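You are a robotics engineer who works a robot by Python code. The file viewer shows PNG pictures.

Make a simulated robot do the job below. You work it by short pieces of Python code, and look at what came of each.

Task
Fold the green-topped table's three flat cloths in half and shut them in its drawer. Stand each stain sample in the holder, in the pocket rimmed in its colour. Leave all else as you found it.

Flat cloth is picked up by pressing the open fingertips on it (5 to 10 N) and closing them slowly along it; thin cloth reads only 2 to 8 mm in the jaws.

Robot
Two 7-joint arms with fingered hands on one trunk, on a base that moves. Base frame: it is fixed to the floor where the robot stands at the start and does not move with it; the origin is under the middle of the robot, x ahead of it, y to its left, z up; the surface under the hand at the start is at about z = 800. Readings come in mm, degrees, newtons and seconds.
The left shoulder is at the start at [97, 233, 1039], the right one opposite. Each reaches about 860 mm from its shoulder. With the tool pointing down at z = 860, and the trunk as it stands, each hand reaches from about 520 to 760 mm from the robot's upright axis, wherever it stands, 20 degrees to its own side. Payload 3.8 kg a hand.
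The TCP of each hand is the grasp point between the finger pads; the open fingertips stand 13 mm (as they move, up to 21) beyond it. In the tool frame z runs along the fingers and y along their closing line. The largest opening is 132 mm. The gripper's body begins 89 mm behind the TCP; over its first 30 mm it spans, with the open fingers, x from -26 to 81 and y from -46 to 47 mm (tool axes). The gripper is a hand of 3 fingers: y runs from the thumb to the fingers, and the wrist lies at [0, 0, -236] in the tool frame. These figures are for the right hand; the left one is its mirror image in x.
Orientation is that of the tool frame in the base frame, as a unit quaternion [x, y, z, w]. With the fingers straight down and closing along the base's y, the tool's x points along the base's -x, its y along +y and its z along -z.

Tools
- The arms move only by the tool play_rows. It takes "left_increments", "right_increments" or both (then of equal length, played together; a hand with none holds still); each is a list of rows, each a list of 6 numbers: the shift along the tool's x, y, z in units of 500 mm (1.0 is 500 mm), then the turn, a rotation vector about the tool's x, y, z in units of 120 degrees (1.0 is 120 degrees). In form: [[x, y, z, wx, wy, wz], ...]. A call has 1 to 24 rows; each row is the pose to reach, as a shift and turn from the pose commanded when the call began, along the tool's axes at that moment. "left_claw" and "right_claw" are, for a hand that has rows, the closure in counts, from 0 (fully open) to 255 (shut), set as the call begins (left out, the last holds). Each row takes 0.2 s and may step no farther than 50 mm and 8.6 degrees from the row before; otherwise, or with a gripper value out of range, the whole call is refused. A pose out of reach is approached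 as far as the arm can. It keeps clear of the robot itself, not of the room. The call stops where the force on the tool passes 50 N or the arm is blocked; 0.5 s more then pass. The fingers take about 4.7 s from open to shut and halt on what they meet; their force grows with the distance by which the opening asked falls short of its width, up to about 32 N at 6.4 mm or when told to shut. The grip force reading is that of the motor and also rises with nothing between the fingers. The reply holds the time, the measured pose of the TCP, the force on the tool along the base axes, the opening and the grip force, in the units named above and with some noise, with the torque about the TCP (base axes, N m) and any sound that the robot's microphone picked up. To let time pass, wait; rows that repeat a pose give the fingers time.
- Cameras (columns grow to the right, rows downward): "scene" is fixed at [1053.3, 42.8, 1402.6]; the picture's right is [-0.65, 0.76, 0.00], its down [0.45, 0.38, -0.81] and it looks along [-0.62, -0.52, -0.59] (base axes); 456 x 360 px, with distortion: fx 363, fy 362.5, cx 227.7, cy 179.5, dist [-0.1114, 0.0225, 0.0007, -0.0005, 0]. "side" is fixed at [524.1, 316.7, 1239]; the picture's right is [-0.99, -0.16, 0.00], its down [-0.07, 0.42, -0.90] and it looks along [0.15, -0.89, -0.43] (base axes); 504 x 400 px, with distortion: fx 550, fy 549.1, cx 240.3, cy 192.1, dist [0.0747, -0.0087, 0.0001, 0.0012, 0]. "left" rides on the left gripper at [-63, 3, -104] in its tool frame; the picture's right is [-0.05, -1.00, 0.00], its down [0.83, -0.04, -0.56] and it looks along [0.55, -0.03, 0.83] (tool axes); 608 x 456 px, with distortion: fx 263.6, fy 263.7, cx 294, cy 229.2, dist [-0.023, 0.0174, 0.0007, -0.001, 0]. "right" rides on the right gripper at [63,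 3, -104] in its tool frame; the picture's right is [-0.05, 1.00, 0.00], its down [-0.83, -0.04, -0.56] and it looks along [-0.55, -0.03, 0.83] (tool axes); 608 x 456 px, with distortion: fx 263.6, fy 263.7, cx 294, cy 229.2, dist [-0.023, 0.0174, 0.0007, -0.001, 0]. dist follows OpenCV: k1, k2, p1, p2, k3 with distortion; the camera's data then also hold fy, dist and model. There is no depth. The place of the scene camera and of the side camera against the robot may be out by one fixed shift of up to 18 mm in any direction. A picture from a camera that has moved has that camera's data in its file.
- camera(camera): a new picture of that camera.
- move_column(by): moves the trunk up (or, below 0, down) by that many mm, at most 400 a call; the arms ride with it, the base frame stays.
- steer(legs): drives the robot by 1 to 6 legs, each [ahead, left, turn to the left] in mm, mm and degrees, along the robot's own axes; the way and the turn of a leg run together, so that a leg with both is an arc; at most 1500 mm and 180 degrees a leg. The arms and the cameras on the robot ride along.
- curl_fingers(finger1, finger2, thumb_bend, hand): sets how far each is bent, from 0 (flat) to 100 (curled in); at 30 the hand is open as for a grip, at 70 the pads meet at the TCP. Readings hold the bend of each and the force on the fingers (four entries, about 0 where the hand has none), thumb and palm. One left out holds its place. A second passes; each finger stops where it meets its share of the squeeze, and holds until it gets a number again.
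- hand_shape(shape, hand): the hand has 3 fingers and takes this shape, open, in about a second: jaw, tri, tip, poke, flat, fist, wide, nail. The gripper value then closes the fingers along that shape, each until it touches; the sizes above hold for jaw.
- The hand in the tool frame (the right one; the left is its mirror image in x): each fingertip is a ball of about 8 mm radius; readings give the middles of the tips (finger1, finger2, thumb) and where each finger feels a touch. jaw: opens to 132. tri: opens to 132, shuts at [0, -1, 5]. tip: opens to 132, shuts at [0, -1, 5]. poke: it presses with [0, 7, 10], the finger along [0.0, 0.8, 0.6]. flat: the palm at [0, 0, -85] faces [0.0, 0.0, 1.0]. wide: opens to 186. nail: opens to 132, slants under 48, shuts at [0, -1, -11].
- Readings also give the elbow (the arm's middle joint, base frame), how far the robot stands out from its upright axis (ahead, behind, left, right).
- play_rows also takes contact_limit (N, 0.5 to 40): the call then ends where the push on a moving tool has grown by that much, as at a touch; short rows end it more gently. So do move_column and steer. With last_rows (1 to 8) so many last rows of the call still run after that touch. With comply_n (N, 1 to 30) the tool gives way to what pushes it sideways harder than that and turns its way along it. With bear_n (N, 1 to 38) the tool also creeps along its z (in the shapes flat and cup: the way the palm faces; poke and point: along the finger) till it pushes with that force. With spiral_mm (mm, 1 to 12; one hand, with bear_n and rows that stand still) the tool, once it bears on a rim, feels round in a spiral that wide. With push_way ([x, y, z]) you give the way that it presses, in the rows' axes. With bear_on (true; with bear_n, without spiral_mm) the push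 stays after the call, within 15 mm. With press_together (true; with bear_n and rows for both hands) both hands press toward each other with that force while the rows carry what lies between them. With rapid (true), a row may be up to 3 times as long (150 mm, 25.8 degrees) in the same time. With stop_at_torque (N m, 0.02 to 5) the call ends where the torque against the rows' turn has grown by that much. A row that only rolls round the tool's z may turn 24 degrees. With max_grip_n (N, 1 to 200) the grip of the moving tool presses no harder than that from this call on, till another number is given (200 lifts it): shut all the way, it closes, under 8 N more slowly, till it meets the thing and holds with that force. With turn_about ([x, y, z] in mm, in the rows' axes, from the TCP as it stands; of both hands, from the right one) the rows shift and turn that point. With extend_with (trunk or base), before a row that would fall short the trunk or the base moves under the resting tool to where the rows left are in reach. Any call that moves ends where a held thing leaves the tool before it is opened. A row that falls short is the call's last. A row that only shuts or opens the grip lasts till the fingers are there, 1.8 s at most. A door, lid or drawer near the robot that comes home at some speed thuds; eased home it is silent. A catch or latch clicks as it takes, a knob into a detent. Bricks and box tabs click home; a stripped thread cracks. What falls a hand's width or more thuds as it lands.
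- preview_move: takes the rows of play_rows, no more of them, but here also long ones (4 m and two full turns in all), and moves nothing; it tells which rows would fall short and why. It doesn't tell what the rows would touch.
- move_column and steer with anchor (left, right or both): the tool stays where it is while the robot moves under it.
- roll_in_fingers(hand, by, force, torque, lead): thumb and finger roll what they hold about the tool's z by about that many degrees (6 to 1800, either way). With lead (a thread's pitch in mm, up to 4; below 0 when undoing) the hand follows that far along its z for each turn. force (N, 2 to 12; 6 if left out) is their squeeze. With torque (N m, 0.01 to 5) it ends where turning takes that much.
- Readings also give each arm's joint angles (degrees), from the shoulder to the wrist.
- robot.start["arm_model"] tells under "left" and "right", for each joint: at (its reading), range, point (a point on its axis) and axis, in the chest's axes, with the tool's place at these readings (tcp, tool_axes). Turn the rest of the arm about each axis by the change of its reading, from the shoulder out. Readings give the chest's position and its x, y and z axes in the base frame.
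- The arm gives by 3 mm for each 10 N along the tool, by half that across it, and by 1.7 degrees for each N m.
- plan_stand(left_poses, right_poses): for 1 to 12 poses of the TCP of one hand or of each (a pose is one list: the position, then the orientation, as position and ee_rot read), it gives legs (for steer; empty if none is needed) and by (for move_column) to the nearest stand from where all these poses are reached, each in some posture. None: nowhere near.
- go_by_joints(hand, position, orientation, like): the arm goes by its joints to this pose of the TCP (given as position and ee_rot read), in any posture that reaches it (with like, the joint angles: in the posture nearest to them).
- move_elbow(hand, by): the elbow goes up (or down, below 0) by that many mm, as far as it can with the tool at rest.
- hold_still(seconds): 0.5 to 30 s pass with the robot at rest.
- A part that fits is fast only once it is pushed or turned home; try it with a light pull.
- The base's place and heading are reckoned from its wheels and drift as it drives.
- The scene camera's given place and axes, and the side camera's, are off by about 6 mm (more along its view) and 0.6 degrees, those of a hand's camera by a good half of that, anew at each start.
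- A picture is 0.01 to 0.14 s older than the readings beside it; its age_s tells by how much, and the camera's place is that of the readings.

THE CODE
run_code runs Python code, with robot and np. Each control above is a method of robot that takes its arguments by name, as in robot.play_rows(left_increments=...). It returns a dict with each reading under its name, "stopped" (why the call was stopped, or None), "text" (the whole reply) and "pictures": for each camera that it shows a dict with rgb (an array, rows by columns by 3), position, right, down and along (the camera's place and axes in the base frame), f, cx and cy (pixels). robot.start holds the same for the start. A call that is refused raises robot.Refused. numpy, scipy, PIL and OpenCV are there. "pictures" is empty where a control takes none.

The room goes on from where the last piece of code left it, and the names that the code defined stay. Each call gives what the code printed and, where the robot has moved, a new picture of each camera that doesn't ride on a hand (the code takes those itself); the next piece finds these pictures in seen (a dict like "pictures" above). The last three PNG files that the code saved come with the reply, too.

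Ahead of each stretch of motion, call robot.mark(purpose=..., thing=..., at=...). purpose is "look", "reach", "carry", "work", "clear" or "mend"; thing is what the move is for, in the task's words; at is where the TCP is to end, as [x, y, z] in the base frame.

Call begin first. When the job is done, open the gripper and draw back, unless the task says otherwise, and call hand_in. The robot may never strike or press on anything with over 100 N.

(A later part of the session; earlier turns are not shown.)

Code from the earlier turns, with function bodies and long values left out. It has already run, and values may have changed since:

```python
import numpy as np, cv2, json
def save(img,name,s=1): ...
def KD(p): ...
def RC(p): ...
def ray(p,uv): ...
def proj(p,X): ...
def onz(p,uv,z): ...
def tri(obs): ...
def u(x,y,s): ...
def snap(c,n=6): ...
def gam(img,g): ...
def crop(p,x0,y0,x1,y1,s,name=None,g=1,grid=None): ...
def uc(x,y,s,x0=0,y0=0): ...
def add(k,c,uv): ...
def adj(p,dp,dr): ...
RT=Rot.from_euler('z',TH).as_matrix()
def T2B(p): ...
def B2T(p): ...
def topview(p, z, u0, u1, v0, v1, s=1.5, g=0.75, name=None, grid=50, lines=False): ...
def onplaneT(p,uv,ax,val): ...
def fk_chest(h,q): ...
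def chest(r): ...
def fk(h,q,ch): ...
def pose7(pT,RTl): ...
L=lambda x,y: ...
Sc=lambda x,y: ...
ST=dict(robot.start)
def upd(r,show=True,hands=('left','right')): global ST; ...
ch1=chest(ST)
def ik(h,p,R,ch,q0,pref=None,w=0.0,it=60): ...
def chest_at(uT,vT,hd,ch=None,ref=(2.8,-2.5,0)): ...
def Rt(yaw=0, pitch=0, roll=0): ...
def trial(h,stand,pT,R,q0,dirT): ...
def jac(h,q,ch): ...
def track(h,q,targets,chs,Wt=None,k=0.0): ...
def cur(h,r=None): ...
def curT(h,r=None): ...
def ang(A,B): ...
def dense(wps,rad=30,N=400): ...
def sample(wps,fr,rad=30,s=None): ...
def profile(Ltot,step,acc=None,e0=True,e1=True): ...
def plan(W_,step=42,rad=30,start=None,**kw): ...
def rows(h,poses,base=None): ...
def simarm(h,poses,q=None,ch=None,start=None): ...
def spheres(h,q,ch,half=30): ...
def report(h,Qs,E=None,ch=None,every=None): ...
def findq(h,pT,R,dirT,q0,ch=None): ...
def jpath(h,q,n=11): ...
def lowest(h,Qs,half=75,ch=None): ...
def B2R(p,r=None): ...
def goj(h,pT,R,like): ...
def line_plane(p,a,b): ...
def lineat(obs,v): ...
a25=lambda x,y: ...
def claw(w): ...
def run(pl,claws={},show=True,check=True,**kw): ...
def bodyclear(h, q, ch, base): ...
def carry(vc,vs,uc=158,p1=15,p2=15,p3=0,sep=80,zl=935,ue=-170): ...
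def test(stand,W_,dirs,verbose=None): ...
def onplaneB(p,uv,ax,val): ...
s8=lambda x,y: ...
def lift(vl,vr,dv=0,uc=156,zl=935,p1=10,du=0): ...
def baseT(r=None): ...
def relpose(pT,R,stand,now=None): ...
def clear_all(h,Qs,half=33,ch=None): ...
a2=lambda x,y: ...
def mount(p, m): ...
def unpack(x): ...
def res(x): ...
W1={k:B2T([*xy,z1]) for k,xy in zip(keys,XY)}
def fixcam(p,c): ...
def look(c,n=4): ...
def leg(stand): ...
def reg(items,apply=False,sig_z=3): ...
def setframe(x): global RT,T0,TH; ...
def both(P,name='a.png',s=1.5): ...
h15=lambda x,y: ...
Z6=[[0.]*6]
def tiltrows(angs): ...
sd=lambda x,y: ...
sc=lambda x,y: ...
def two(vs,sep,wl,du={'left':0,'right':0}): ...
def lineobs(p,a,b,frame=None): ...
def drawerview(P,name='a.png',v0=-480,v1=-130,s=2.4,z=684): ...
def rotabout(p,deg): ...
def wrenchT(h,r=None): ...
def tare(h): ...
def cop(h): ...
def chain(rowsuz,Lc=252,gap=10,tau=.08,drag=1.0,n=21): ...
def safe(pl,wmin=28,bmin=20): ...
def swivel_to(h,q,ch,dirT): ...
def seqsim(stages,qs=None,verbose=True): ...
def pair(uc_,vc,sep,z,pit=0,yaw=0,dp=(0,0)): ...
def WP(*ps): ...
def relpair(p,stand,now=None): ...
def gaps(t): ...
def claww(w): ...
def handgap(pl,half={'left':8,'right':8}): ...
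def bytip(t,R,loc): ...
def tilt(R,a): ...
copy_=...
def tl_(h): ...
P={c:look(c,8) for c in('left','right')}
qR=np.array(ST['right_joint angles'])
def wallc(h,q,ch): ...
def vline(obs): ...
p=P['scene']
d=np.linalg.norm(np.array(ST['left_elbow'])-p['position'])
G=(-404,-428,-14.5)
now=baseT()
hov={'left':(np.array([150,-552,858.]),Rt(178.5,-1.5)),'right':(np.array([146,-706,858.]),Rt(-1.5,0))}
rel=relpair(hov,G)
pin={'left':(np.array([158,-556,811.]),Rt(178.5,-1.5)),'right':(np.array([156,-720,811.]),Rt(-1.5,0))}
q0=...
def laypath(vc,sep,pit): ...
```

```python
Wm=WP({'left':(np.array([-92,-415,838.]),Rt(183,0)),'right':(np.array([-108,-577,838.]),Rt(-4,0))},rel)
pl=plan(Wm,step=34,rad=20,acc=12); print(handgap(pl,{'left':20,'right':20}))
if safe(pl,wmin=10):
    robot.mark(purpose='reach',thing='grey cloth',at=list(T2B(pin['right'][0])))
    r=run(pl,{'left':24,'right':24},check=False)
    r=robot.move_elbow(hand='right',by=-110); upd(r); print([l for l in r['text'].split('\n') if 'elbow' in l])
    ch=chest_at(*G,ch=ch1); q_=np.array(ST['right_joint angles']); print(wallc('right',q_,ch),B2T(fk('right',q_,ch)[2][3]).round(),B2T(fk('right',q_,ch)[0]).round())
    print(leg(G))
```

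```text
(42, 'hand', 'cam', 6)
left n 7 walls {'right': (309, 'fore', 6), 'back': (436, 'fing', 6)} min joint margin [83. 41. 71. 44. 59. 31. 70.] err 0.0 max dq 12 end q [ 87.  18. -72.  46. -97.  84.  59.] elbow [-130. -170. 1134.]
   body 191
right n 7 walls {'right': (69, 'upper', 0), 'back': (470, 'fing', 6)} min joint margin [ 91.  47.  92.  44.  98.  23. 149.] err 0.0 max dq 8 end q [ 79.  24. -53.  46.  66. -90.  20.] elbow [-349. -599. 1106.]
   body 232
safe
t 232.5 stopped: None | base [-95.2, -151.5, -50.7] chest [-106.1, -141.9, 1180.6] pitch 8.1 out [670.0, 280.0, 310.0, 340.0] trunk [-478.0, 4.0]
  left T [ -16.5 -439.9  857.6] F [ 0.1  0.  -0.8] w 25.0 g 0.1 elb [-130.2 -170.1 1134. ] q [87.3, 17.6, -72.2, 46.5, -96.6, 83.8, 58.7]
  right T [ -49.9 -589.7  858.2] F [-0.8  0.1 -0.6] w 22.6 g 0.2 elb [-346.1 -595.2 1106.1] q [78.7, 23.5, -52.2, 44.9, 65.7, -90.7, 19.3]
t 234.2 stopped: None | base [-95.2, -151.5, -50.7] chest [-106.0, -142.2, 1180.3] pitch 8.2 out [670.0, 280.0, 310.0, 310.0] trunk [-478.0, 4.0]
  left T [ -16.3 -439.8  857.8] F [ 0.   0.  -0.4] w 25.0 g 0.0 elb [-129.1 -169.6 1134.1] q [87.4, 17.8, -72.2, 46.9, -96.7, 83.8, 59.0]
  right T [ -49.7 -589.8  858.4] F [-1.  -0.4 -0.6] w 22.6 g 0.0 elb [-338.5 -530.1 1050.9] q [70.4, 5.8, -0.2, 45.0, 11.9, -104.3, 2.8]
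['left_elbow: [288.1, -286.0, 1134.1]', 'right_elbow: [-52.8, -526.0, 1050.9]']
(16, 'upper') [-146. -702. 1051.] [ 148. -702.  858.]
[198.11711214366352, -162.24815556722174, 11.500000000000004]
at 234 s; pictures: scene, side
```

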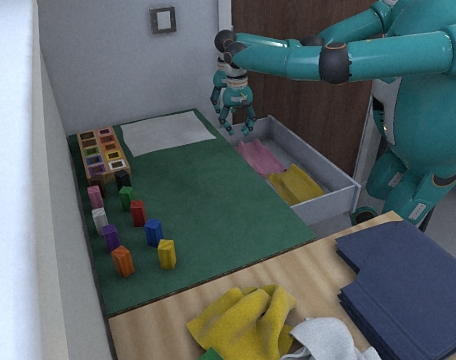

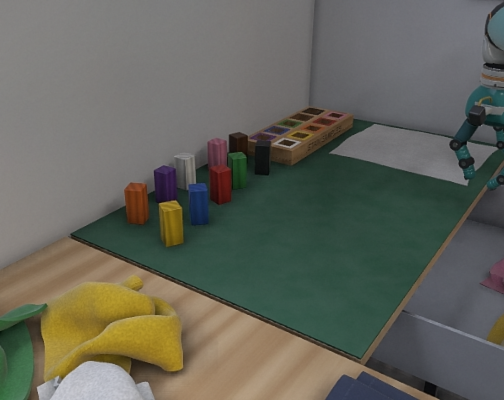

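```python
G=(-404,-425,-14.5)
r=robot.steer(legs=[leg(G)]); upd(r); print(baseT()); print([l for l in r['text'].split('\n') if ':' not in l[:30]])
P={c:look(c,6) for c in('left','right','side','scene')}
both(P,'a.png')
save(np.hstack([topview(P['left'],800,-20,330,-810,-480,s=2.2),topview(P['right'],800,-20,330,-810,-480,s=2.2,g=.6)]),'c.png')
crop(P['scene'],120,20,420,260,4,'b.png',g=.7)
```

```text
t 236.6 stopped: None | base [-71.7, -409.7, -39.4] chest [-79.5, -399.8, 1180.1] pitch 8.3 out [670.0, 280.0, 310.0, 310.0] trunk [-477.0, 4.0]
  left T [ 152.1 -551.1  857.2] F [-0.   0.1 -0.9] w 25.0 g 0.1 elb [ -13.3 -308.9 1134.1] q [87.4, 17.8, -72.2, 46.8, -96.7, 83.8, 58.9]
  right T [ 149.1 -704.6  857.4] F [-0.6 -0.9 -0.5] w 22.6 g 0.0 elb [-145.3 -704.2 1051. ] q [70.4, 5.8, -0.4, 45.0, 11.9, -104.2, 2.9]
[-404.3 -432.3  -14.7]
[]
at 237 s; pictures: scene, side, a.png, c.png, b.png
```

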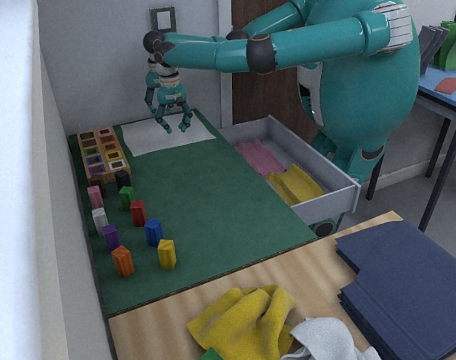

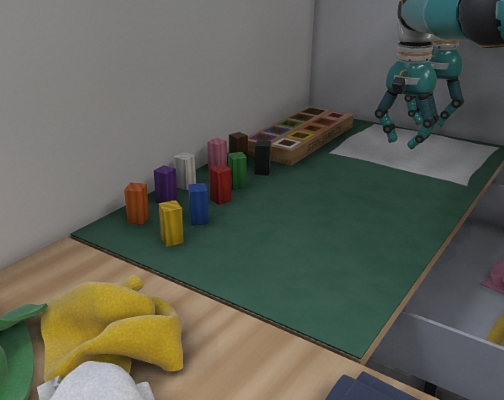

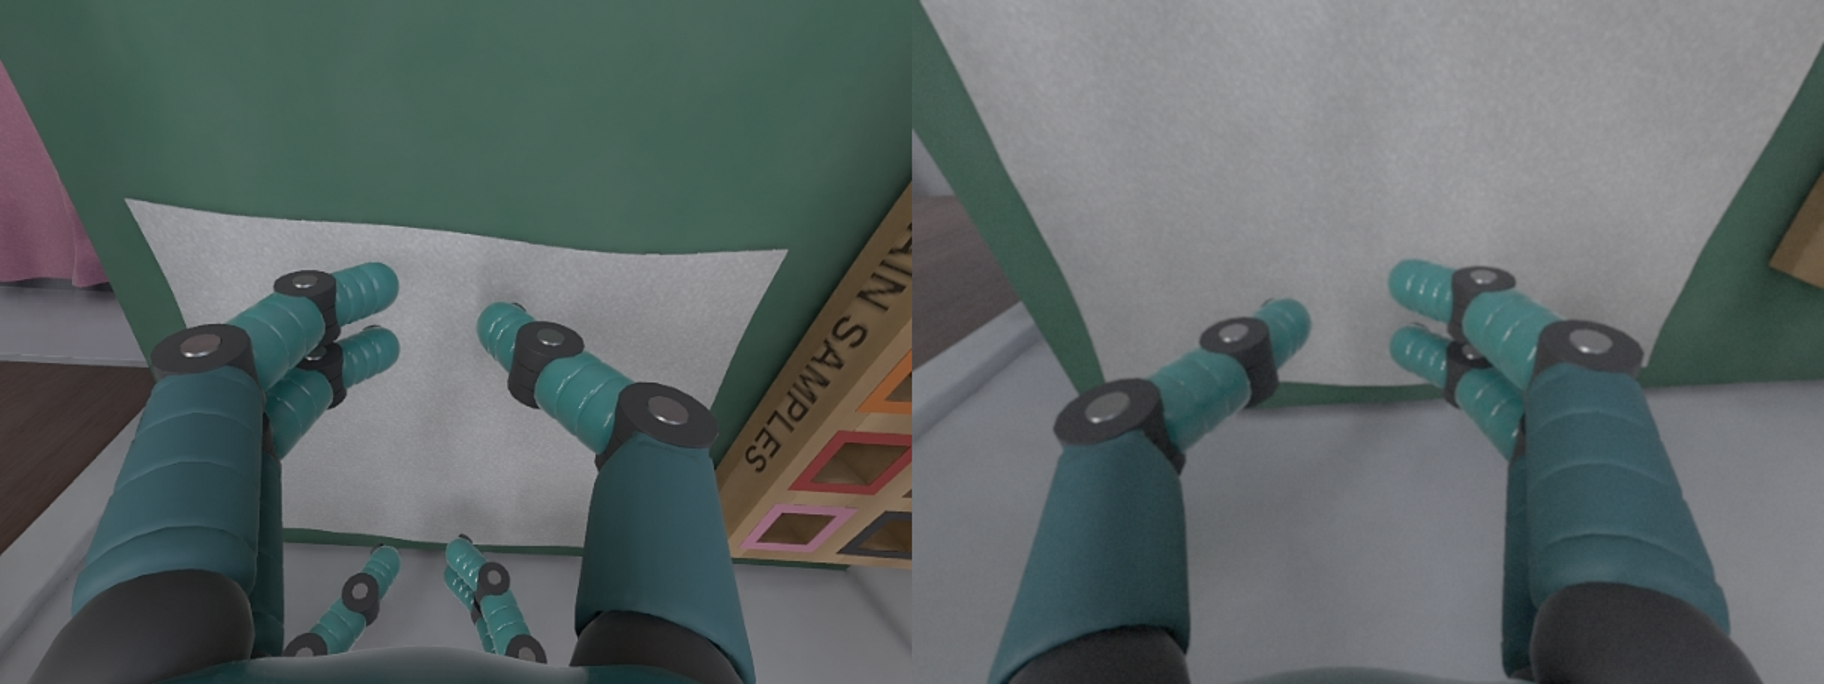

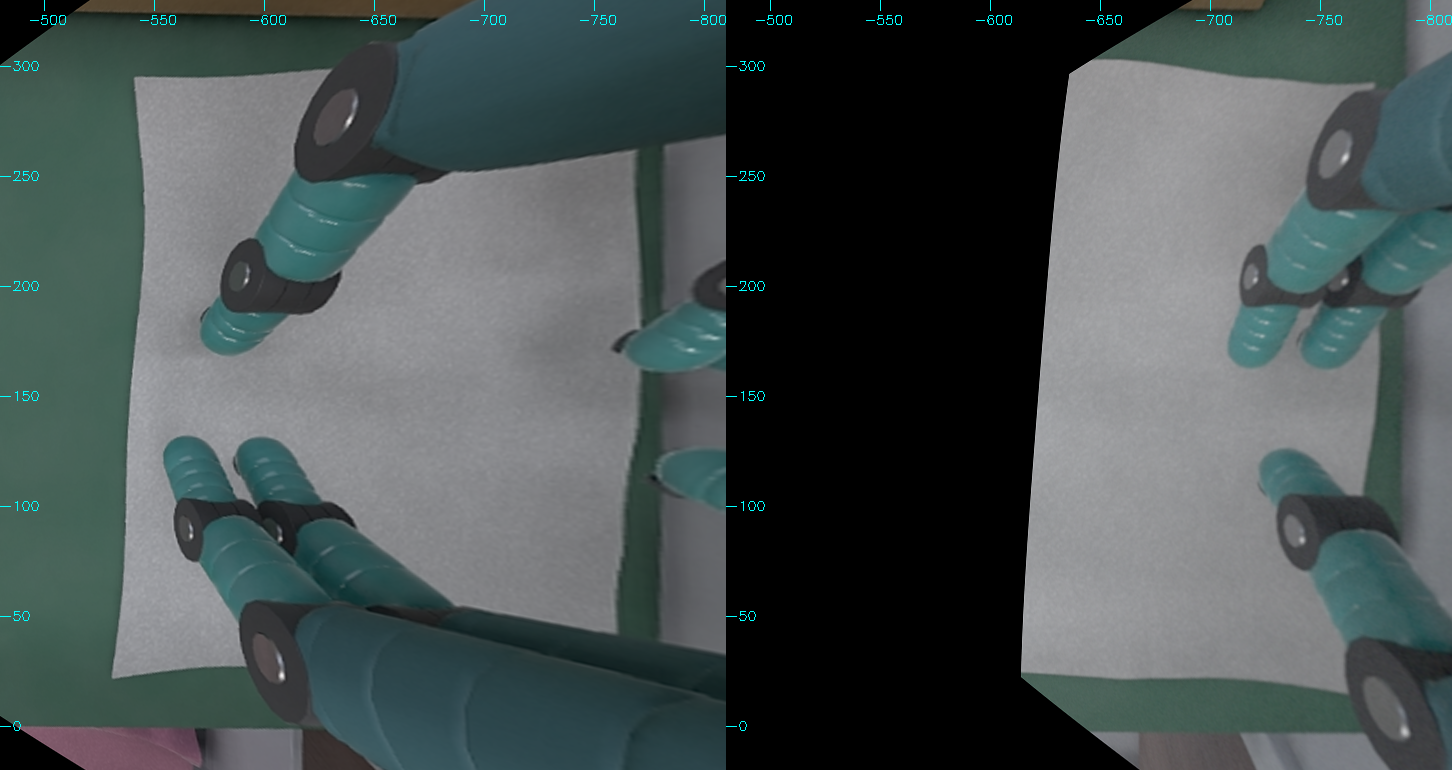

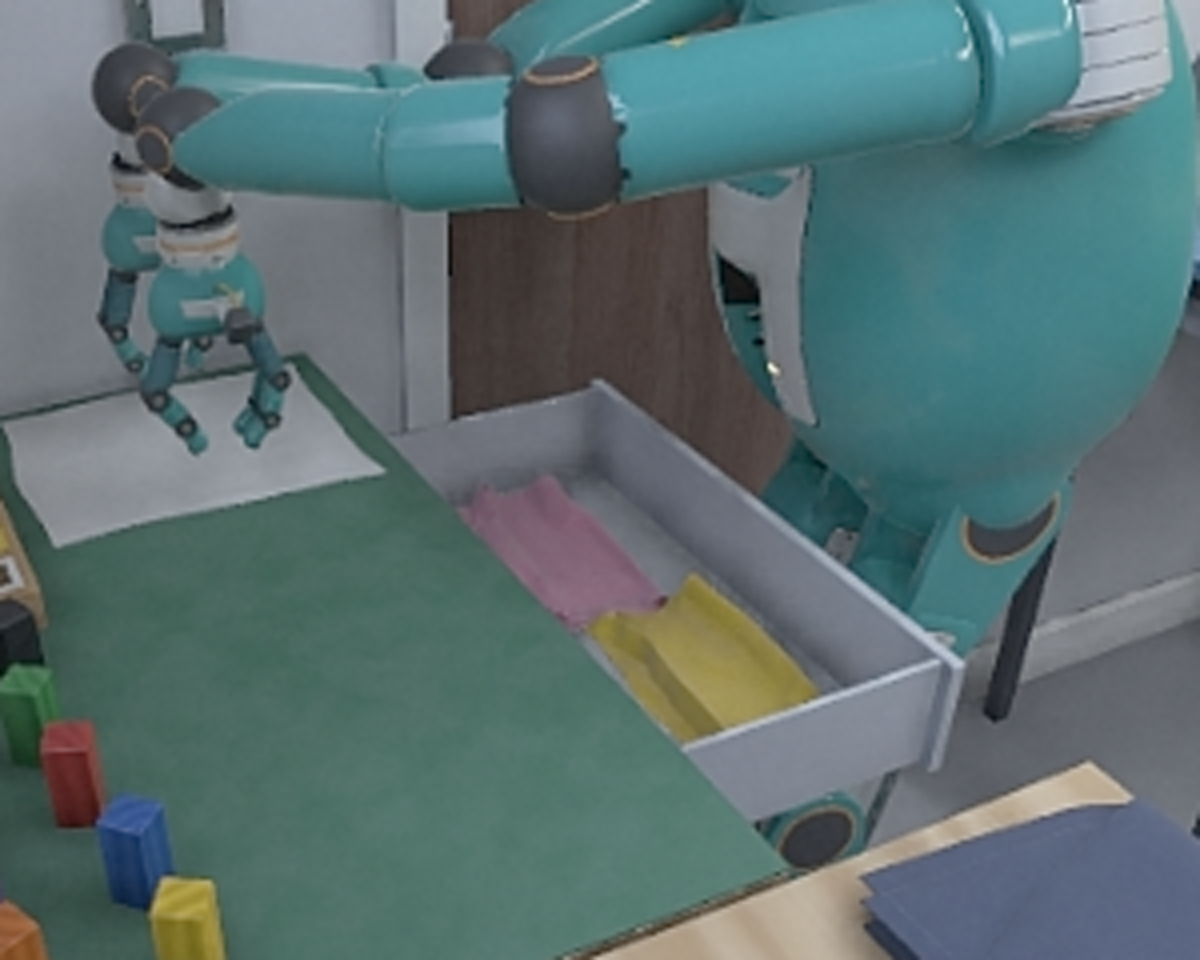

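```python
x=reg([(P['left'],h15(124,199),W1['g1']),(P['left'],h15(788,249),W1['g2']),(P['right'],h15(1649-912,367),W1['g3'])],apply=False)
setframe([0,-9,0,0]); PG=P
print(baseT(),curT('left')[0],curT('right')[0])
def edges_u(p,v,z,thr_fn,u0=-10,u1=320):
    us=np.arange(u0,u1,.5); uv=proj(p,T2B(np.c_[us,np.full(len(us),v),np.full(len(us),z)])).astype(np.float32)
    c=cv2.remap(p['rgb'].astype(np.float32),uv[None,:,0],uv[None,:,1],cv2.INTER_LINEAR)[0]; m=thr_fn(c)
    return us[m].min(),us[m].max()
isgrey=lambda c:(np.abs(c[:,0]-c[:,1])<.12*c[:,1])&(c[:,1]>70)
for v in(-536,-545,-556,-570): print('left',v,edges_u(P['left'],v,798,isgrey))
for v in(-660,-690,-710,-722): print('right',v,edges_u(P['right'],v,799,isgrey))
save(np.hstack([topview(P['left'],798,-20,330,-810,-480,s=2.2),topview(P['right'],799,-20,330,-810,-480,s=2.2,g=.6)]),'c.png')
```

```text
shift u,v,z, turn [0.0, -9.3, -2.12, -0.16] rms px 1.90
[-404.3 -423.3  -14.7] [ 152.1 -542.1  857.2] [ 149.1 -695.6  857.4]
left -536 (np.float64(22.5), np.float64(297.0))
left -545 (np.float64(23.5), np.float64(297.0))
left -556 (np.float64(25.0), np.float64(296.5))
left -570 (np.float64(26.0), np.float64(296.5))
right -660 (np.float64(21.5), np.float64(303.0))
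right -690 (np.float64(22.0), np.float64(298.5))
right -710 (np.float64(-10.0), np.float64(295.5))
right -722 (np.float64(19.5), np.float64(295.0))
at 237 s; pictures: c.png
```

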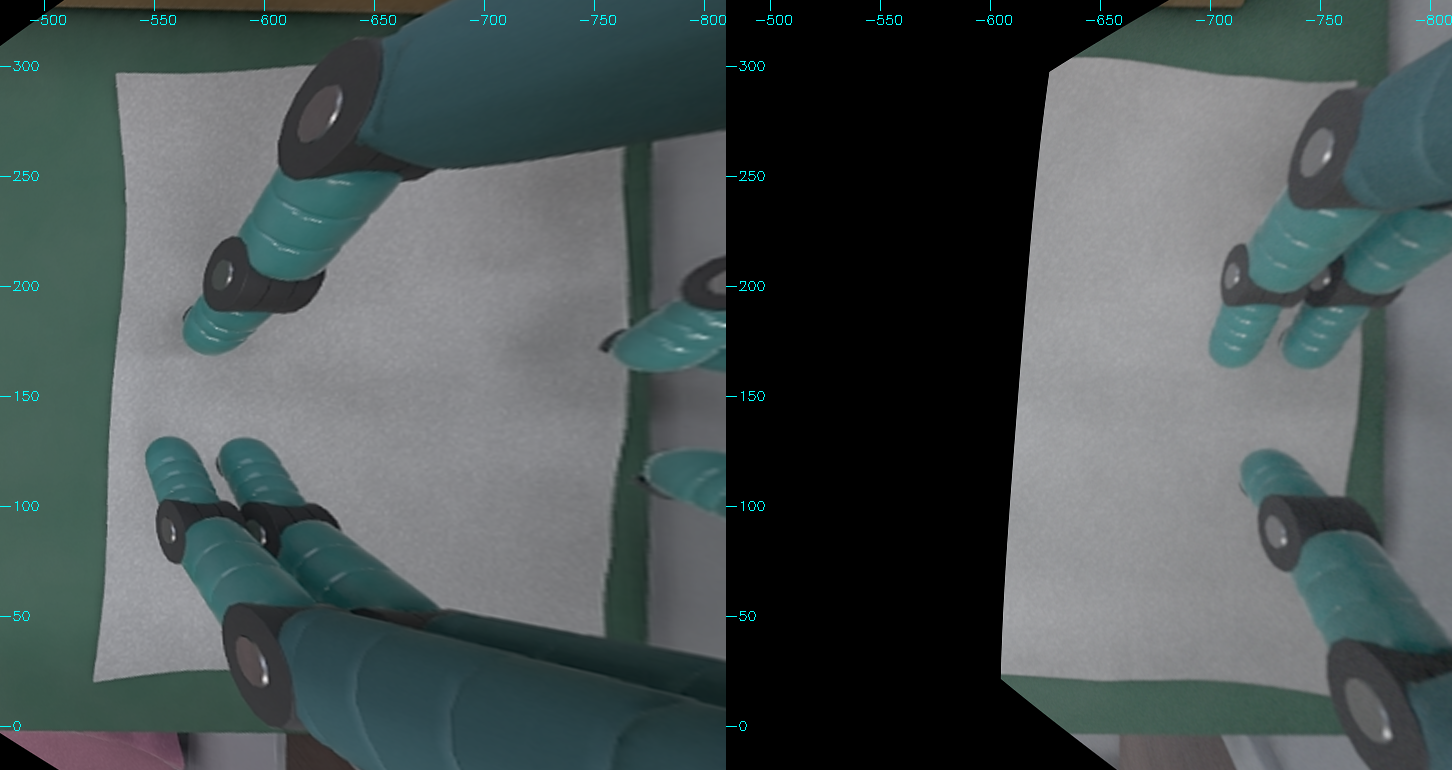

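```python
RLg=tilt(Rt(178.5,0),1.8); RRg=tilt(Rt(-1.5,0),.3)
Wm={'left':[([159,-557,828],RLg),([159.5,-558,813.5],RLg)],'right':[([155,-725,828],RRg),([155.5,-727,814.5],RRg)]}
pl=plan(Wm,step=18,rad=10,acc=8); print(handgap(pl,{'left':20,'right':20}))
if safe(pl,wmin=8):
    robot.mark(purpose='reach',thing='grey cloth',at=list(T2B([155.5,-727,811])))
    r=run(pl,{'left':26,'right':26},check=False); tare('left'); tare('right')
    r=robot.play_rows(left_increments=Z6*6,right_increments=Z6*6,bear_n=7.5); upd(r); print(copy_('left'),copy_('right'),tl_('left'),tl_('right'))
P={c:look(c) for c in('left','right')}
both(P,'a.png')
```

```text
(43, 'hand', 'cam', 0)
left n 6 walls {'right': (192, 'hand', 5), 'back': (260, 'fing', 4)} min joint margin [ 83.  30.  74.  24.  67.  32. 114.] err 0.0 max dq 6 end q [ 87.   7. -73.  26. -97.  79.  49.] elbow [ -41. -353. 1115.]
   body 190
right n 6 walls {'right': (11, 'upper', 3), 'back': (265, 'fing', 5)} min joint margin [ 99.  29. 147.  32. 152.  11. 170.] err 0.0 max dq 3 end q [ 71.   8.   0.  34.  12. -94.  -1.] elbow [-144. -707. 1056.]
   body 202
safe
t 238.2 stopped: None | base [-71.6, -410.0, -39.4] chest [-79.7, -399.5, 1180.1] pitch 8.2 out [680.0, 280.0, 310.0, 310.0] trunk [-477.0, 4.0]
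  left T [ 159.4 -557.8  813.7] F [-0.4 -0.1 -1. ] w 25.7 g 0.1 elb [ -40.4 -350.9 1114.9] q [86.8, 7.0, -72.9, 26.6, -96.9, 79.3, 49.2]
  right T [ 155.7 -726.5  815.1] F [-1.  -0.6 -0.6] w 25.0 g 0.0 elb [-143.3 -706.5 1058. ] q [71.2, 7.9, 0.2, 33.9, 12.5, -94.0, -1.0]
t 239.9 stopped: None | base [-71.6, -410.0, -39.4] chest [-80.5, -398.8, 1180.1] pitch 8.2 out [680.0, 280.0, 310.0, 310.0] trunk [-477.0, 4.0]
  left T [ 159.2 -557.7  810.4] F [0.3 0.3 8.1] w 25.7 g 0.0 elb [ -41.5 -353.8 1113.1] q [86.7, 6.4, -73.1, 25.5, -97.0, 78.8, 48.8]
  right T [ 155.1 -726.9  811.9] F [-2.4 -0.7  6.2] w 27.7 g 9.1 elb [-142.4 -706.1 1060.1] q [71.8, 7.9, 0.2, 32.2, 12.5, -93.1, -1.3]
(9.1, -4.8, -13.0) (6.8, -29.0, -8.9) 1.28 0.16
at 240 s; pictures: scene, side, a.png
```

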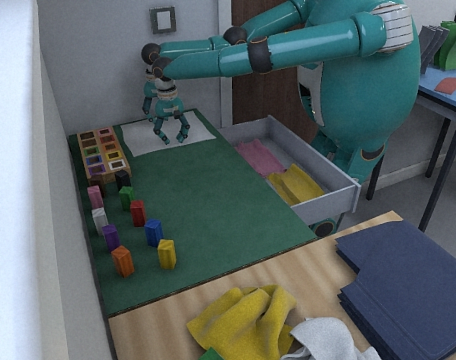

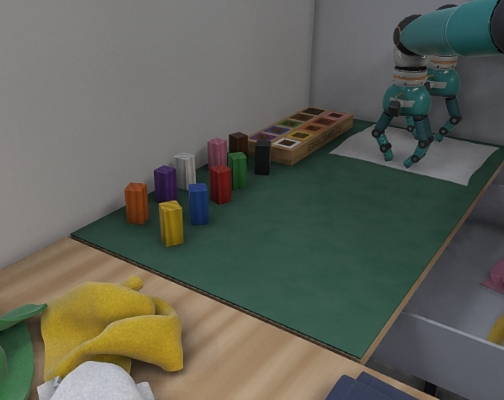

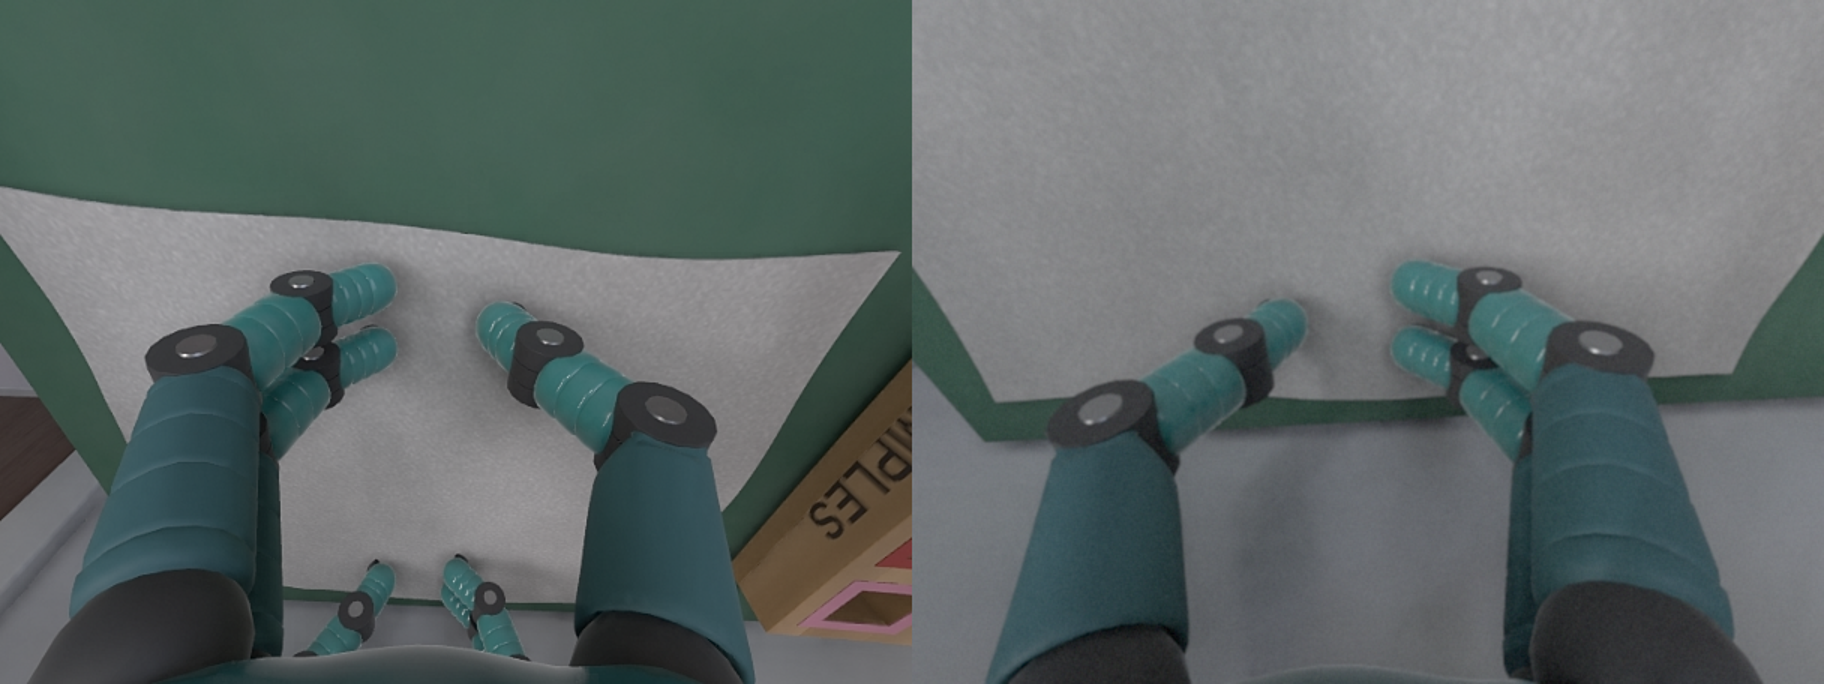

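```python
r=robot.play_rows(left_increments=Z6*4,right_increments=tiltrows([-1,-1.7,-1.7,-1.7]),bear_n=8); upd(r); cl,cr=copy_('left'),copy_('right'); print(cl,cr,tl_('left'),tl_('right'))
def closeboth():
    global r
    r=robot.play_rows(left_increments=Z6*9,right_increments=Z6*9,left_claw=255,right_claw=255,bear_n=8,max_grip_n=16); upd(r); print(gaps(r['left_fingertips']),gaps(r['right_fingertips']),r['left_fingertips'],r['right_fingertips'])
robot.mark(purpose='work',thing='grey cloth',at=list(T2B([155.5,-727,811])))
if -12<cl[1]<8 and -12<cr[1]<7 and min(cl[0],cr[0])>5: closeboth()
P={c:look(c) for c in('left','right')}
both(P,'a.png')
save(np.hstack([topview(P['left'],798,-20,330,-810,-480,s=2.2),topview(P['right'],799,-20,330,-810,-480,s=2.2,g=.6)]),'c.png')
```

```text
t 240.8 stopped: stopped in row 3 (right hand): the held thing left the tool; the commanded pose is now the measured one | base [-71.7, -410.0, -39.4] chest [-79.9, -399.5, 1179.9] pitch 8.3 out [680.0, 280.0, 310.0, 310.0] trunk [-477.0, 4.0]
  left T [ 159.9 -557.9  811.2] F [-0.5  0.2  0.4] w 25.4 g 0.1 elb [ -40.  -352.  1112.9] q [86.7, 6.9, -73.2, 26.5, -97.1, 78.8, 49.4]
  right T [ 156.6 -726.8  812.4] F [-2.7 -0.5  4.2] w 25.0 g 0.1 elb [-137.9 -703.9 1070. ] q [73.6, 7.9, 0.2, 28.7, 12.6, -92.0, -1.6]
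(1.4, 43.9, 56.8) (4.8, -1.8, -1.0) 1.18 -0.63
at 241 s; pictures: scene, side, a.png, c.png
```

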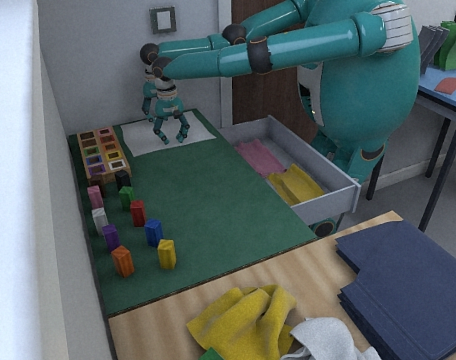

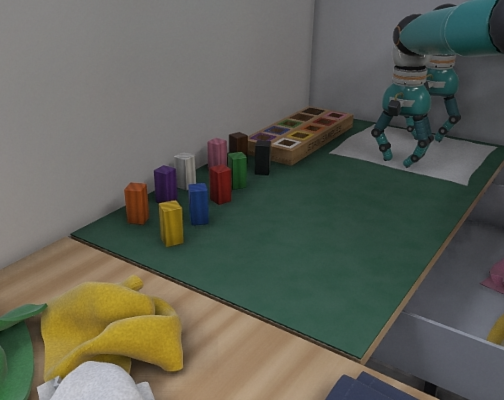

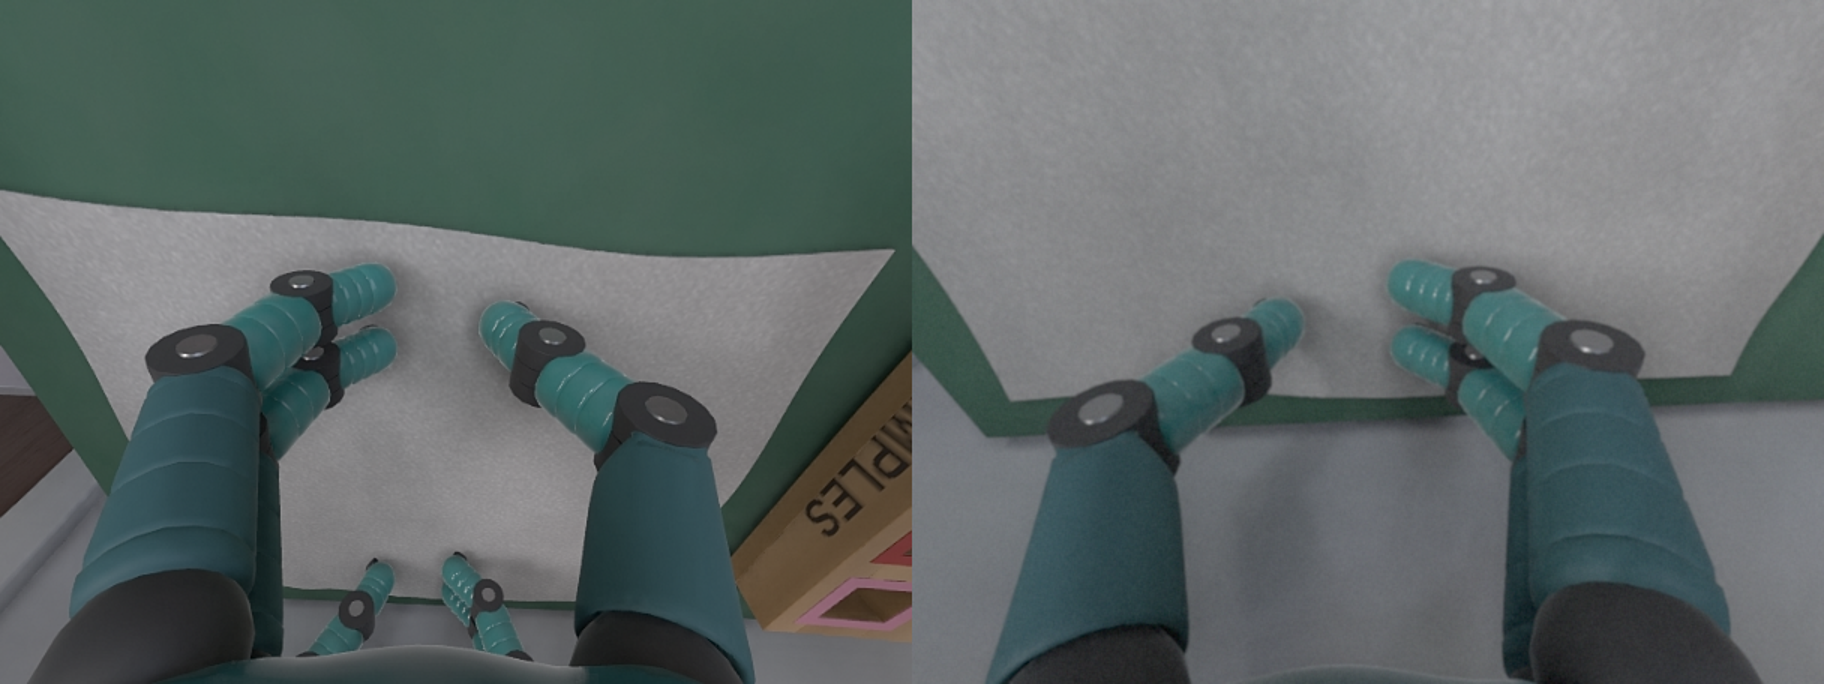

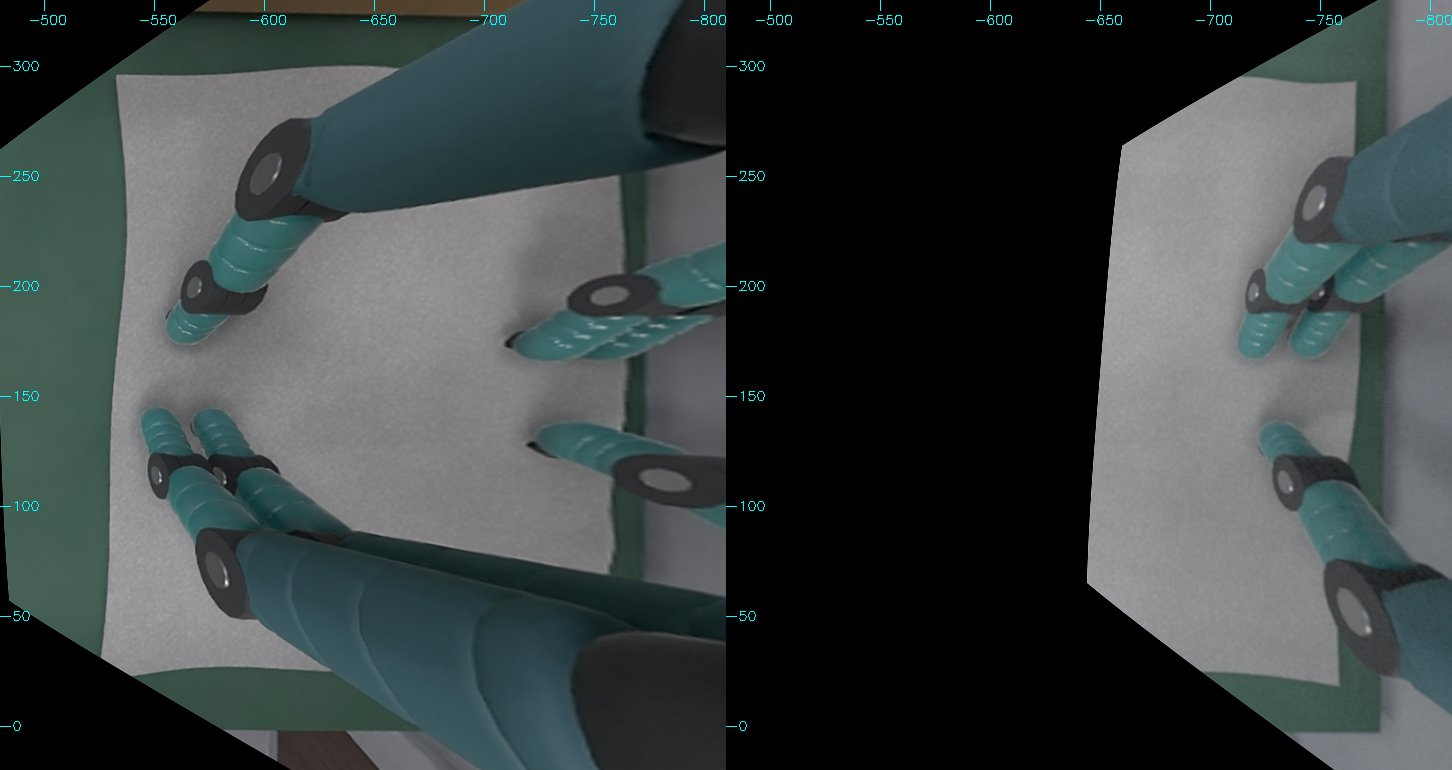

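```python
r=robot.play_rows(left_increments=Z6*4,right_increments=Z6*4,bear_n=8); upd(r); cl,cr=copy_('left'),copy_('right'); print(cl,cr,tl_('left'),tl_('right'))
if -13<cl[1]<8 and -14<cr[1]<7 and min(cl[0],cr[0])>5 and not r['stopped']: closeboth()
P={c:look(c) for c in('left','right')}
both(P,'a.png')
save(np.hstack([topview(P['left'],798,-20,330,-810,-480,s=2.2),topview(P['right'],799,-20,330,-810,-480,s=2.2,g=.6)]),'c.png')
```

```text
t 242.2 stopped: None | base [-71.6, -410.0, -39.4] chest [-81.3, -398.1, 1180.4] pitch 8.1 out [680.0, 280.0, 310.0, 310.0] trunk [-477.0, 4.0]
  left T [ 160.6 -558.2  810.5] F [-0.1  0.6 11.4] w 26.1 g 0.0 elb [ -44.1 -357.2 1113. ] q [86.8, 5.7, -73.2, 24.2, -97.1, 78.4, 48.3]
  right T [ 156.8 -726.9  812.1] F [-3.5 -0.5  9.4] w 26.9 g 0.1 elb [-137.5 -702.7 1071.1] q [73.8, 7.8, 0.2, 27.9, 12.5, -91.2, -1.7]
(12.4, -11.1, -5.6) (10.0, 6.8, -4.9) 0.86 -0.28
t 244.3 stopped: stopped in row 8 (left hand): the held thing left the tool; the commanded pose is now the measured one | base [-71.6, -410.0, -39.4] chest [-80.1, -399.1, 1180.3] pitch 8.2 out [670.0, 280.0, 310.0, 310.0] trunk [-477.0, 5.0]
  left T [ 162.  -557.9  810.3] F [-0.9  1.6  6. ] w 0.0 g 0.1 elb [ -43.5 -356.8 1114. ] q [86.9, 5.8, -73.1, 24.0, -96.9, 78.5, 48.0]
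  right T [ 157.9 -728.   810.5] F [-0.8 -0.4 -0.9] w 7.0 g 16.1 elb [-135.9 -703.2 1073.9] q [74.3, 7.9, 0.3, 26.8, 12.6, -90.7, -1.8]
[19.4, 17.1] [17.0, 14.5] [[-11.9, 6.9, 5.5], [12.6, 2.3, 5.4], [-0.4, -8.7, 4.4]] [[12.3, 4.4, 0.8], [-12.4, 0.8, 2.0], [-0.4, -6.8, -1.1]]
at 245 s; pictures: scene, side, a.png, c.png
```

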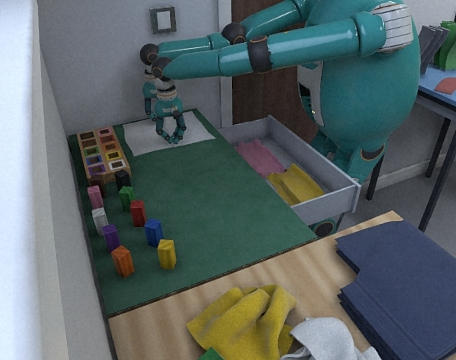

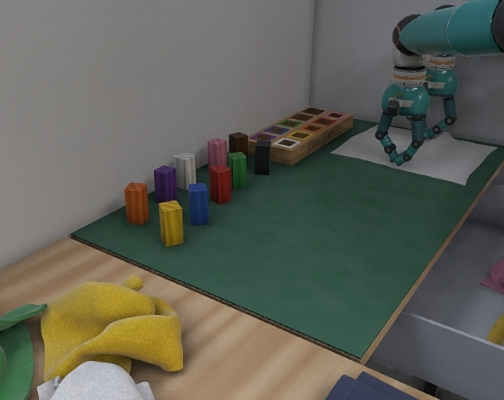

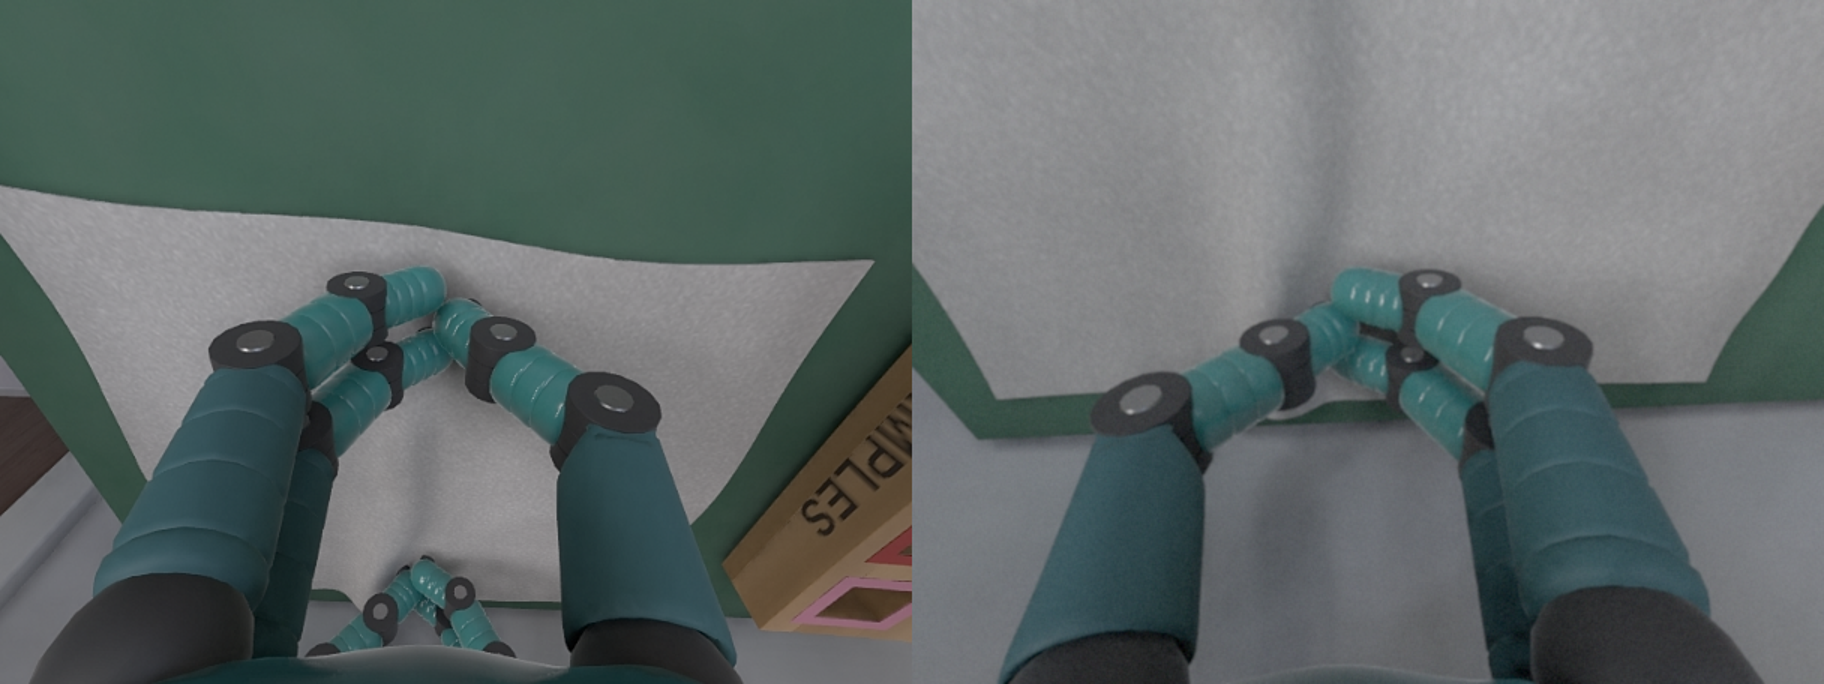

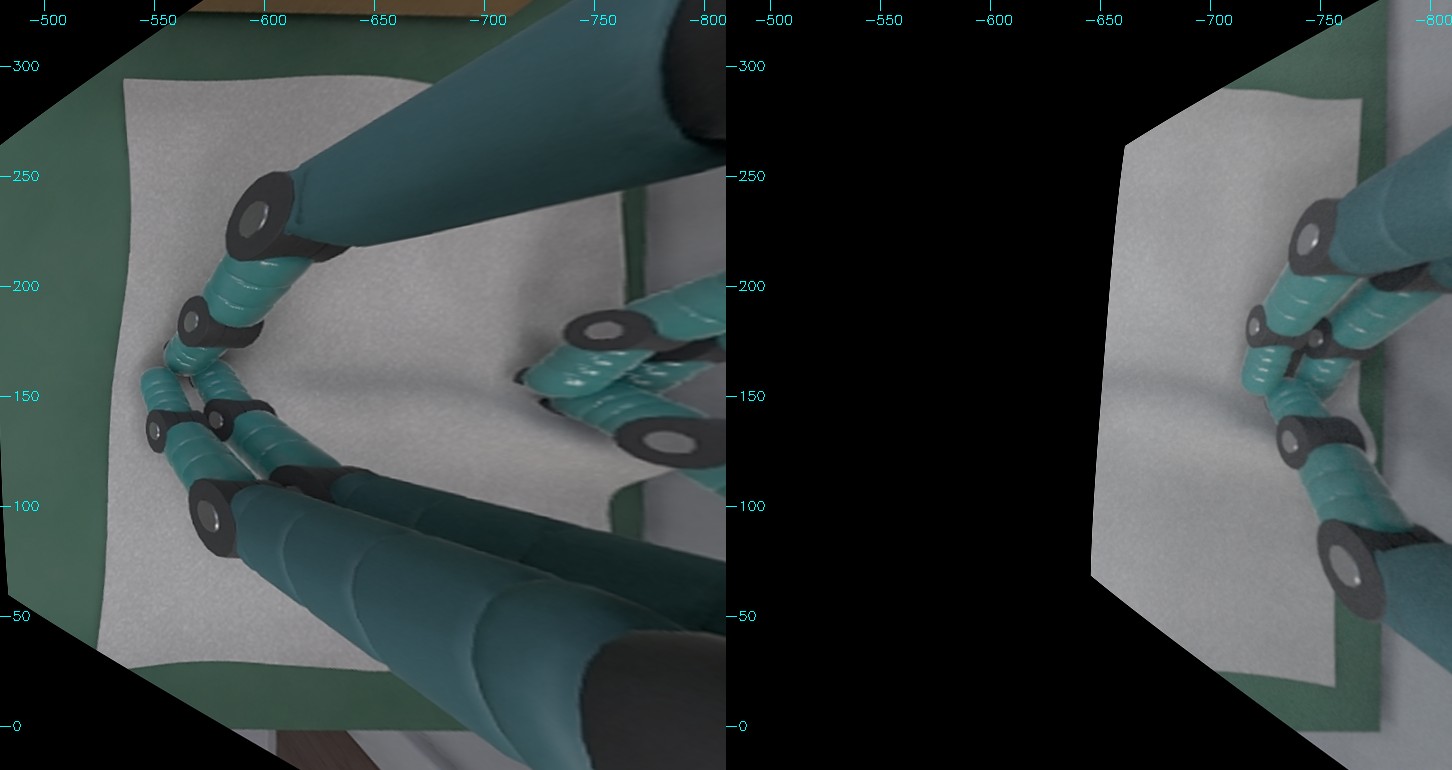

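```python
RLg=tilt(Rt(178.5,0),1.3); RRg=tilt(Rt(-1.5,0),-.6)
robot.mark(purpose='mend',thing='grey cloth',at=list(T2B([154.5,-727,811])))
pL=curT('left')[0]; pR=curT('right')[0]
a={'left':[(pL+[0,0,5],RLg),(pL+[0,0,10],RLg)],'right':[(pR+[0,0,8],RRg),(pR+[0,0,16],RRg)]}
r=run(a,check=False,show=False)
a={'left':[(np.array([160.5,-558,z]),RLg) for z in(821,821,820,819,818,817,815,813.5)],'right':[(np.array([154.5,-727,z]),RRg) for z in(828,829,829,829,828,825,820,816)]}
r=run(a,{'left':40,'right':34},check=False); tare('left'); tare('right')
r=robot.play_rows(left_increments=Z6*7,right_increments=Z6*7,bear_n=8); upd(r); print(copy_('left'),copy_('right'),tl_('left'),tl_('right'))
P={c:look(c) for c in('left','right')}
both(P,'a.png')
save(np.hstack([topview(P['left'],798,-20,330,-810,-480,s=2.2),topview(P['right'],799,-20,330,-810,-480,s=2.2,g=.6)]),'c.png')
```

```text
t 249.2 stopped: None | base [-71.6, -410.0, -39.4] chest [-79.8, -399.6, 1180.2] pitch 8.2 out [680.0, 280.0, 310.0, 310.0] trunk [-477.0, 5.0]
  left T [ 161.  -557.9  813.5] F [ 0.   0.1 -0.7] w 40.2 g 0.0 elb [ -40.2 -351.9 1115.2] q [86.8, 7.0, -73.2, 26.5, -96.8, 79.0, 48.7]
  right T [ 154.6 -726.8  816.8] F [-0.6 -0.5 -0.3] w 33.9 g 0.2 elb [-141.6 -705.8 1062.9] q [72.2, 8.0, 0.3, 32.4, 12.7, -94.2, -1.4]
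t 251.2 stopped: None | base [-71.6, -410.0, -39.4] chest [-80.5, -398.8, 1180.1] pitch 8.2 out [680.0, 280.0, 310.0, 310.0] trunk [-477.0, 5.0]
  left T [ 160.7 -557.8  810.5] F [0.4 0.8 6.6] w 38.2 g 0.0 elb [ -42.1 -355.  1113. ] q [86.8, 6.2, -73.3, 25.1, -96.9, 78.6, 48.0]
  right T [ 155.  -726.9  811.7] F [-2.5 -1.2  6.5] w 34.7 g 0.1 elb [-140.6 -705.3 1064. ] q [72.5, 7.9, 0.3, 30.7, 12.6, -92.7, -1.5]
(7.3, -4.6, -4.2) (6.8, 19.0, 0.7) 1.12 -0.35
at 251 s; pictures: scene, side, a.png, c.png
```

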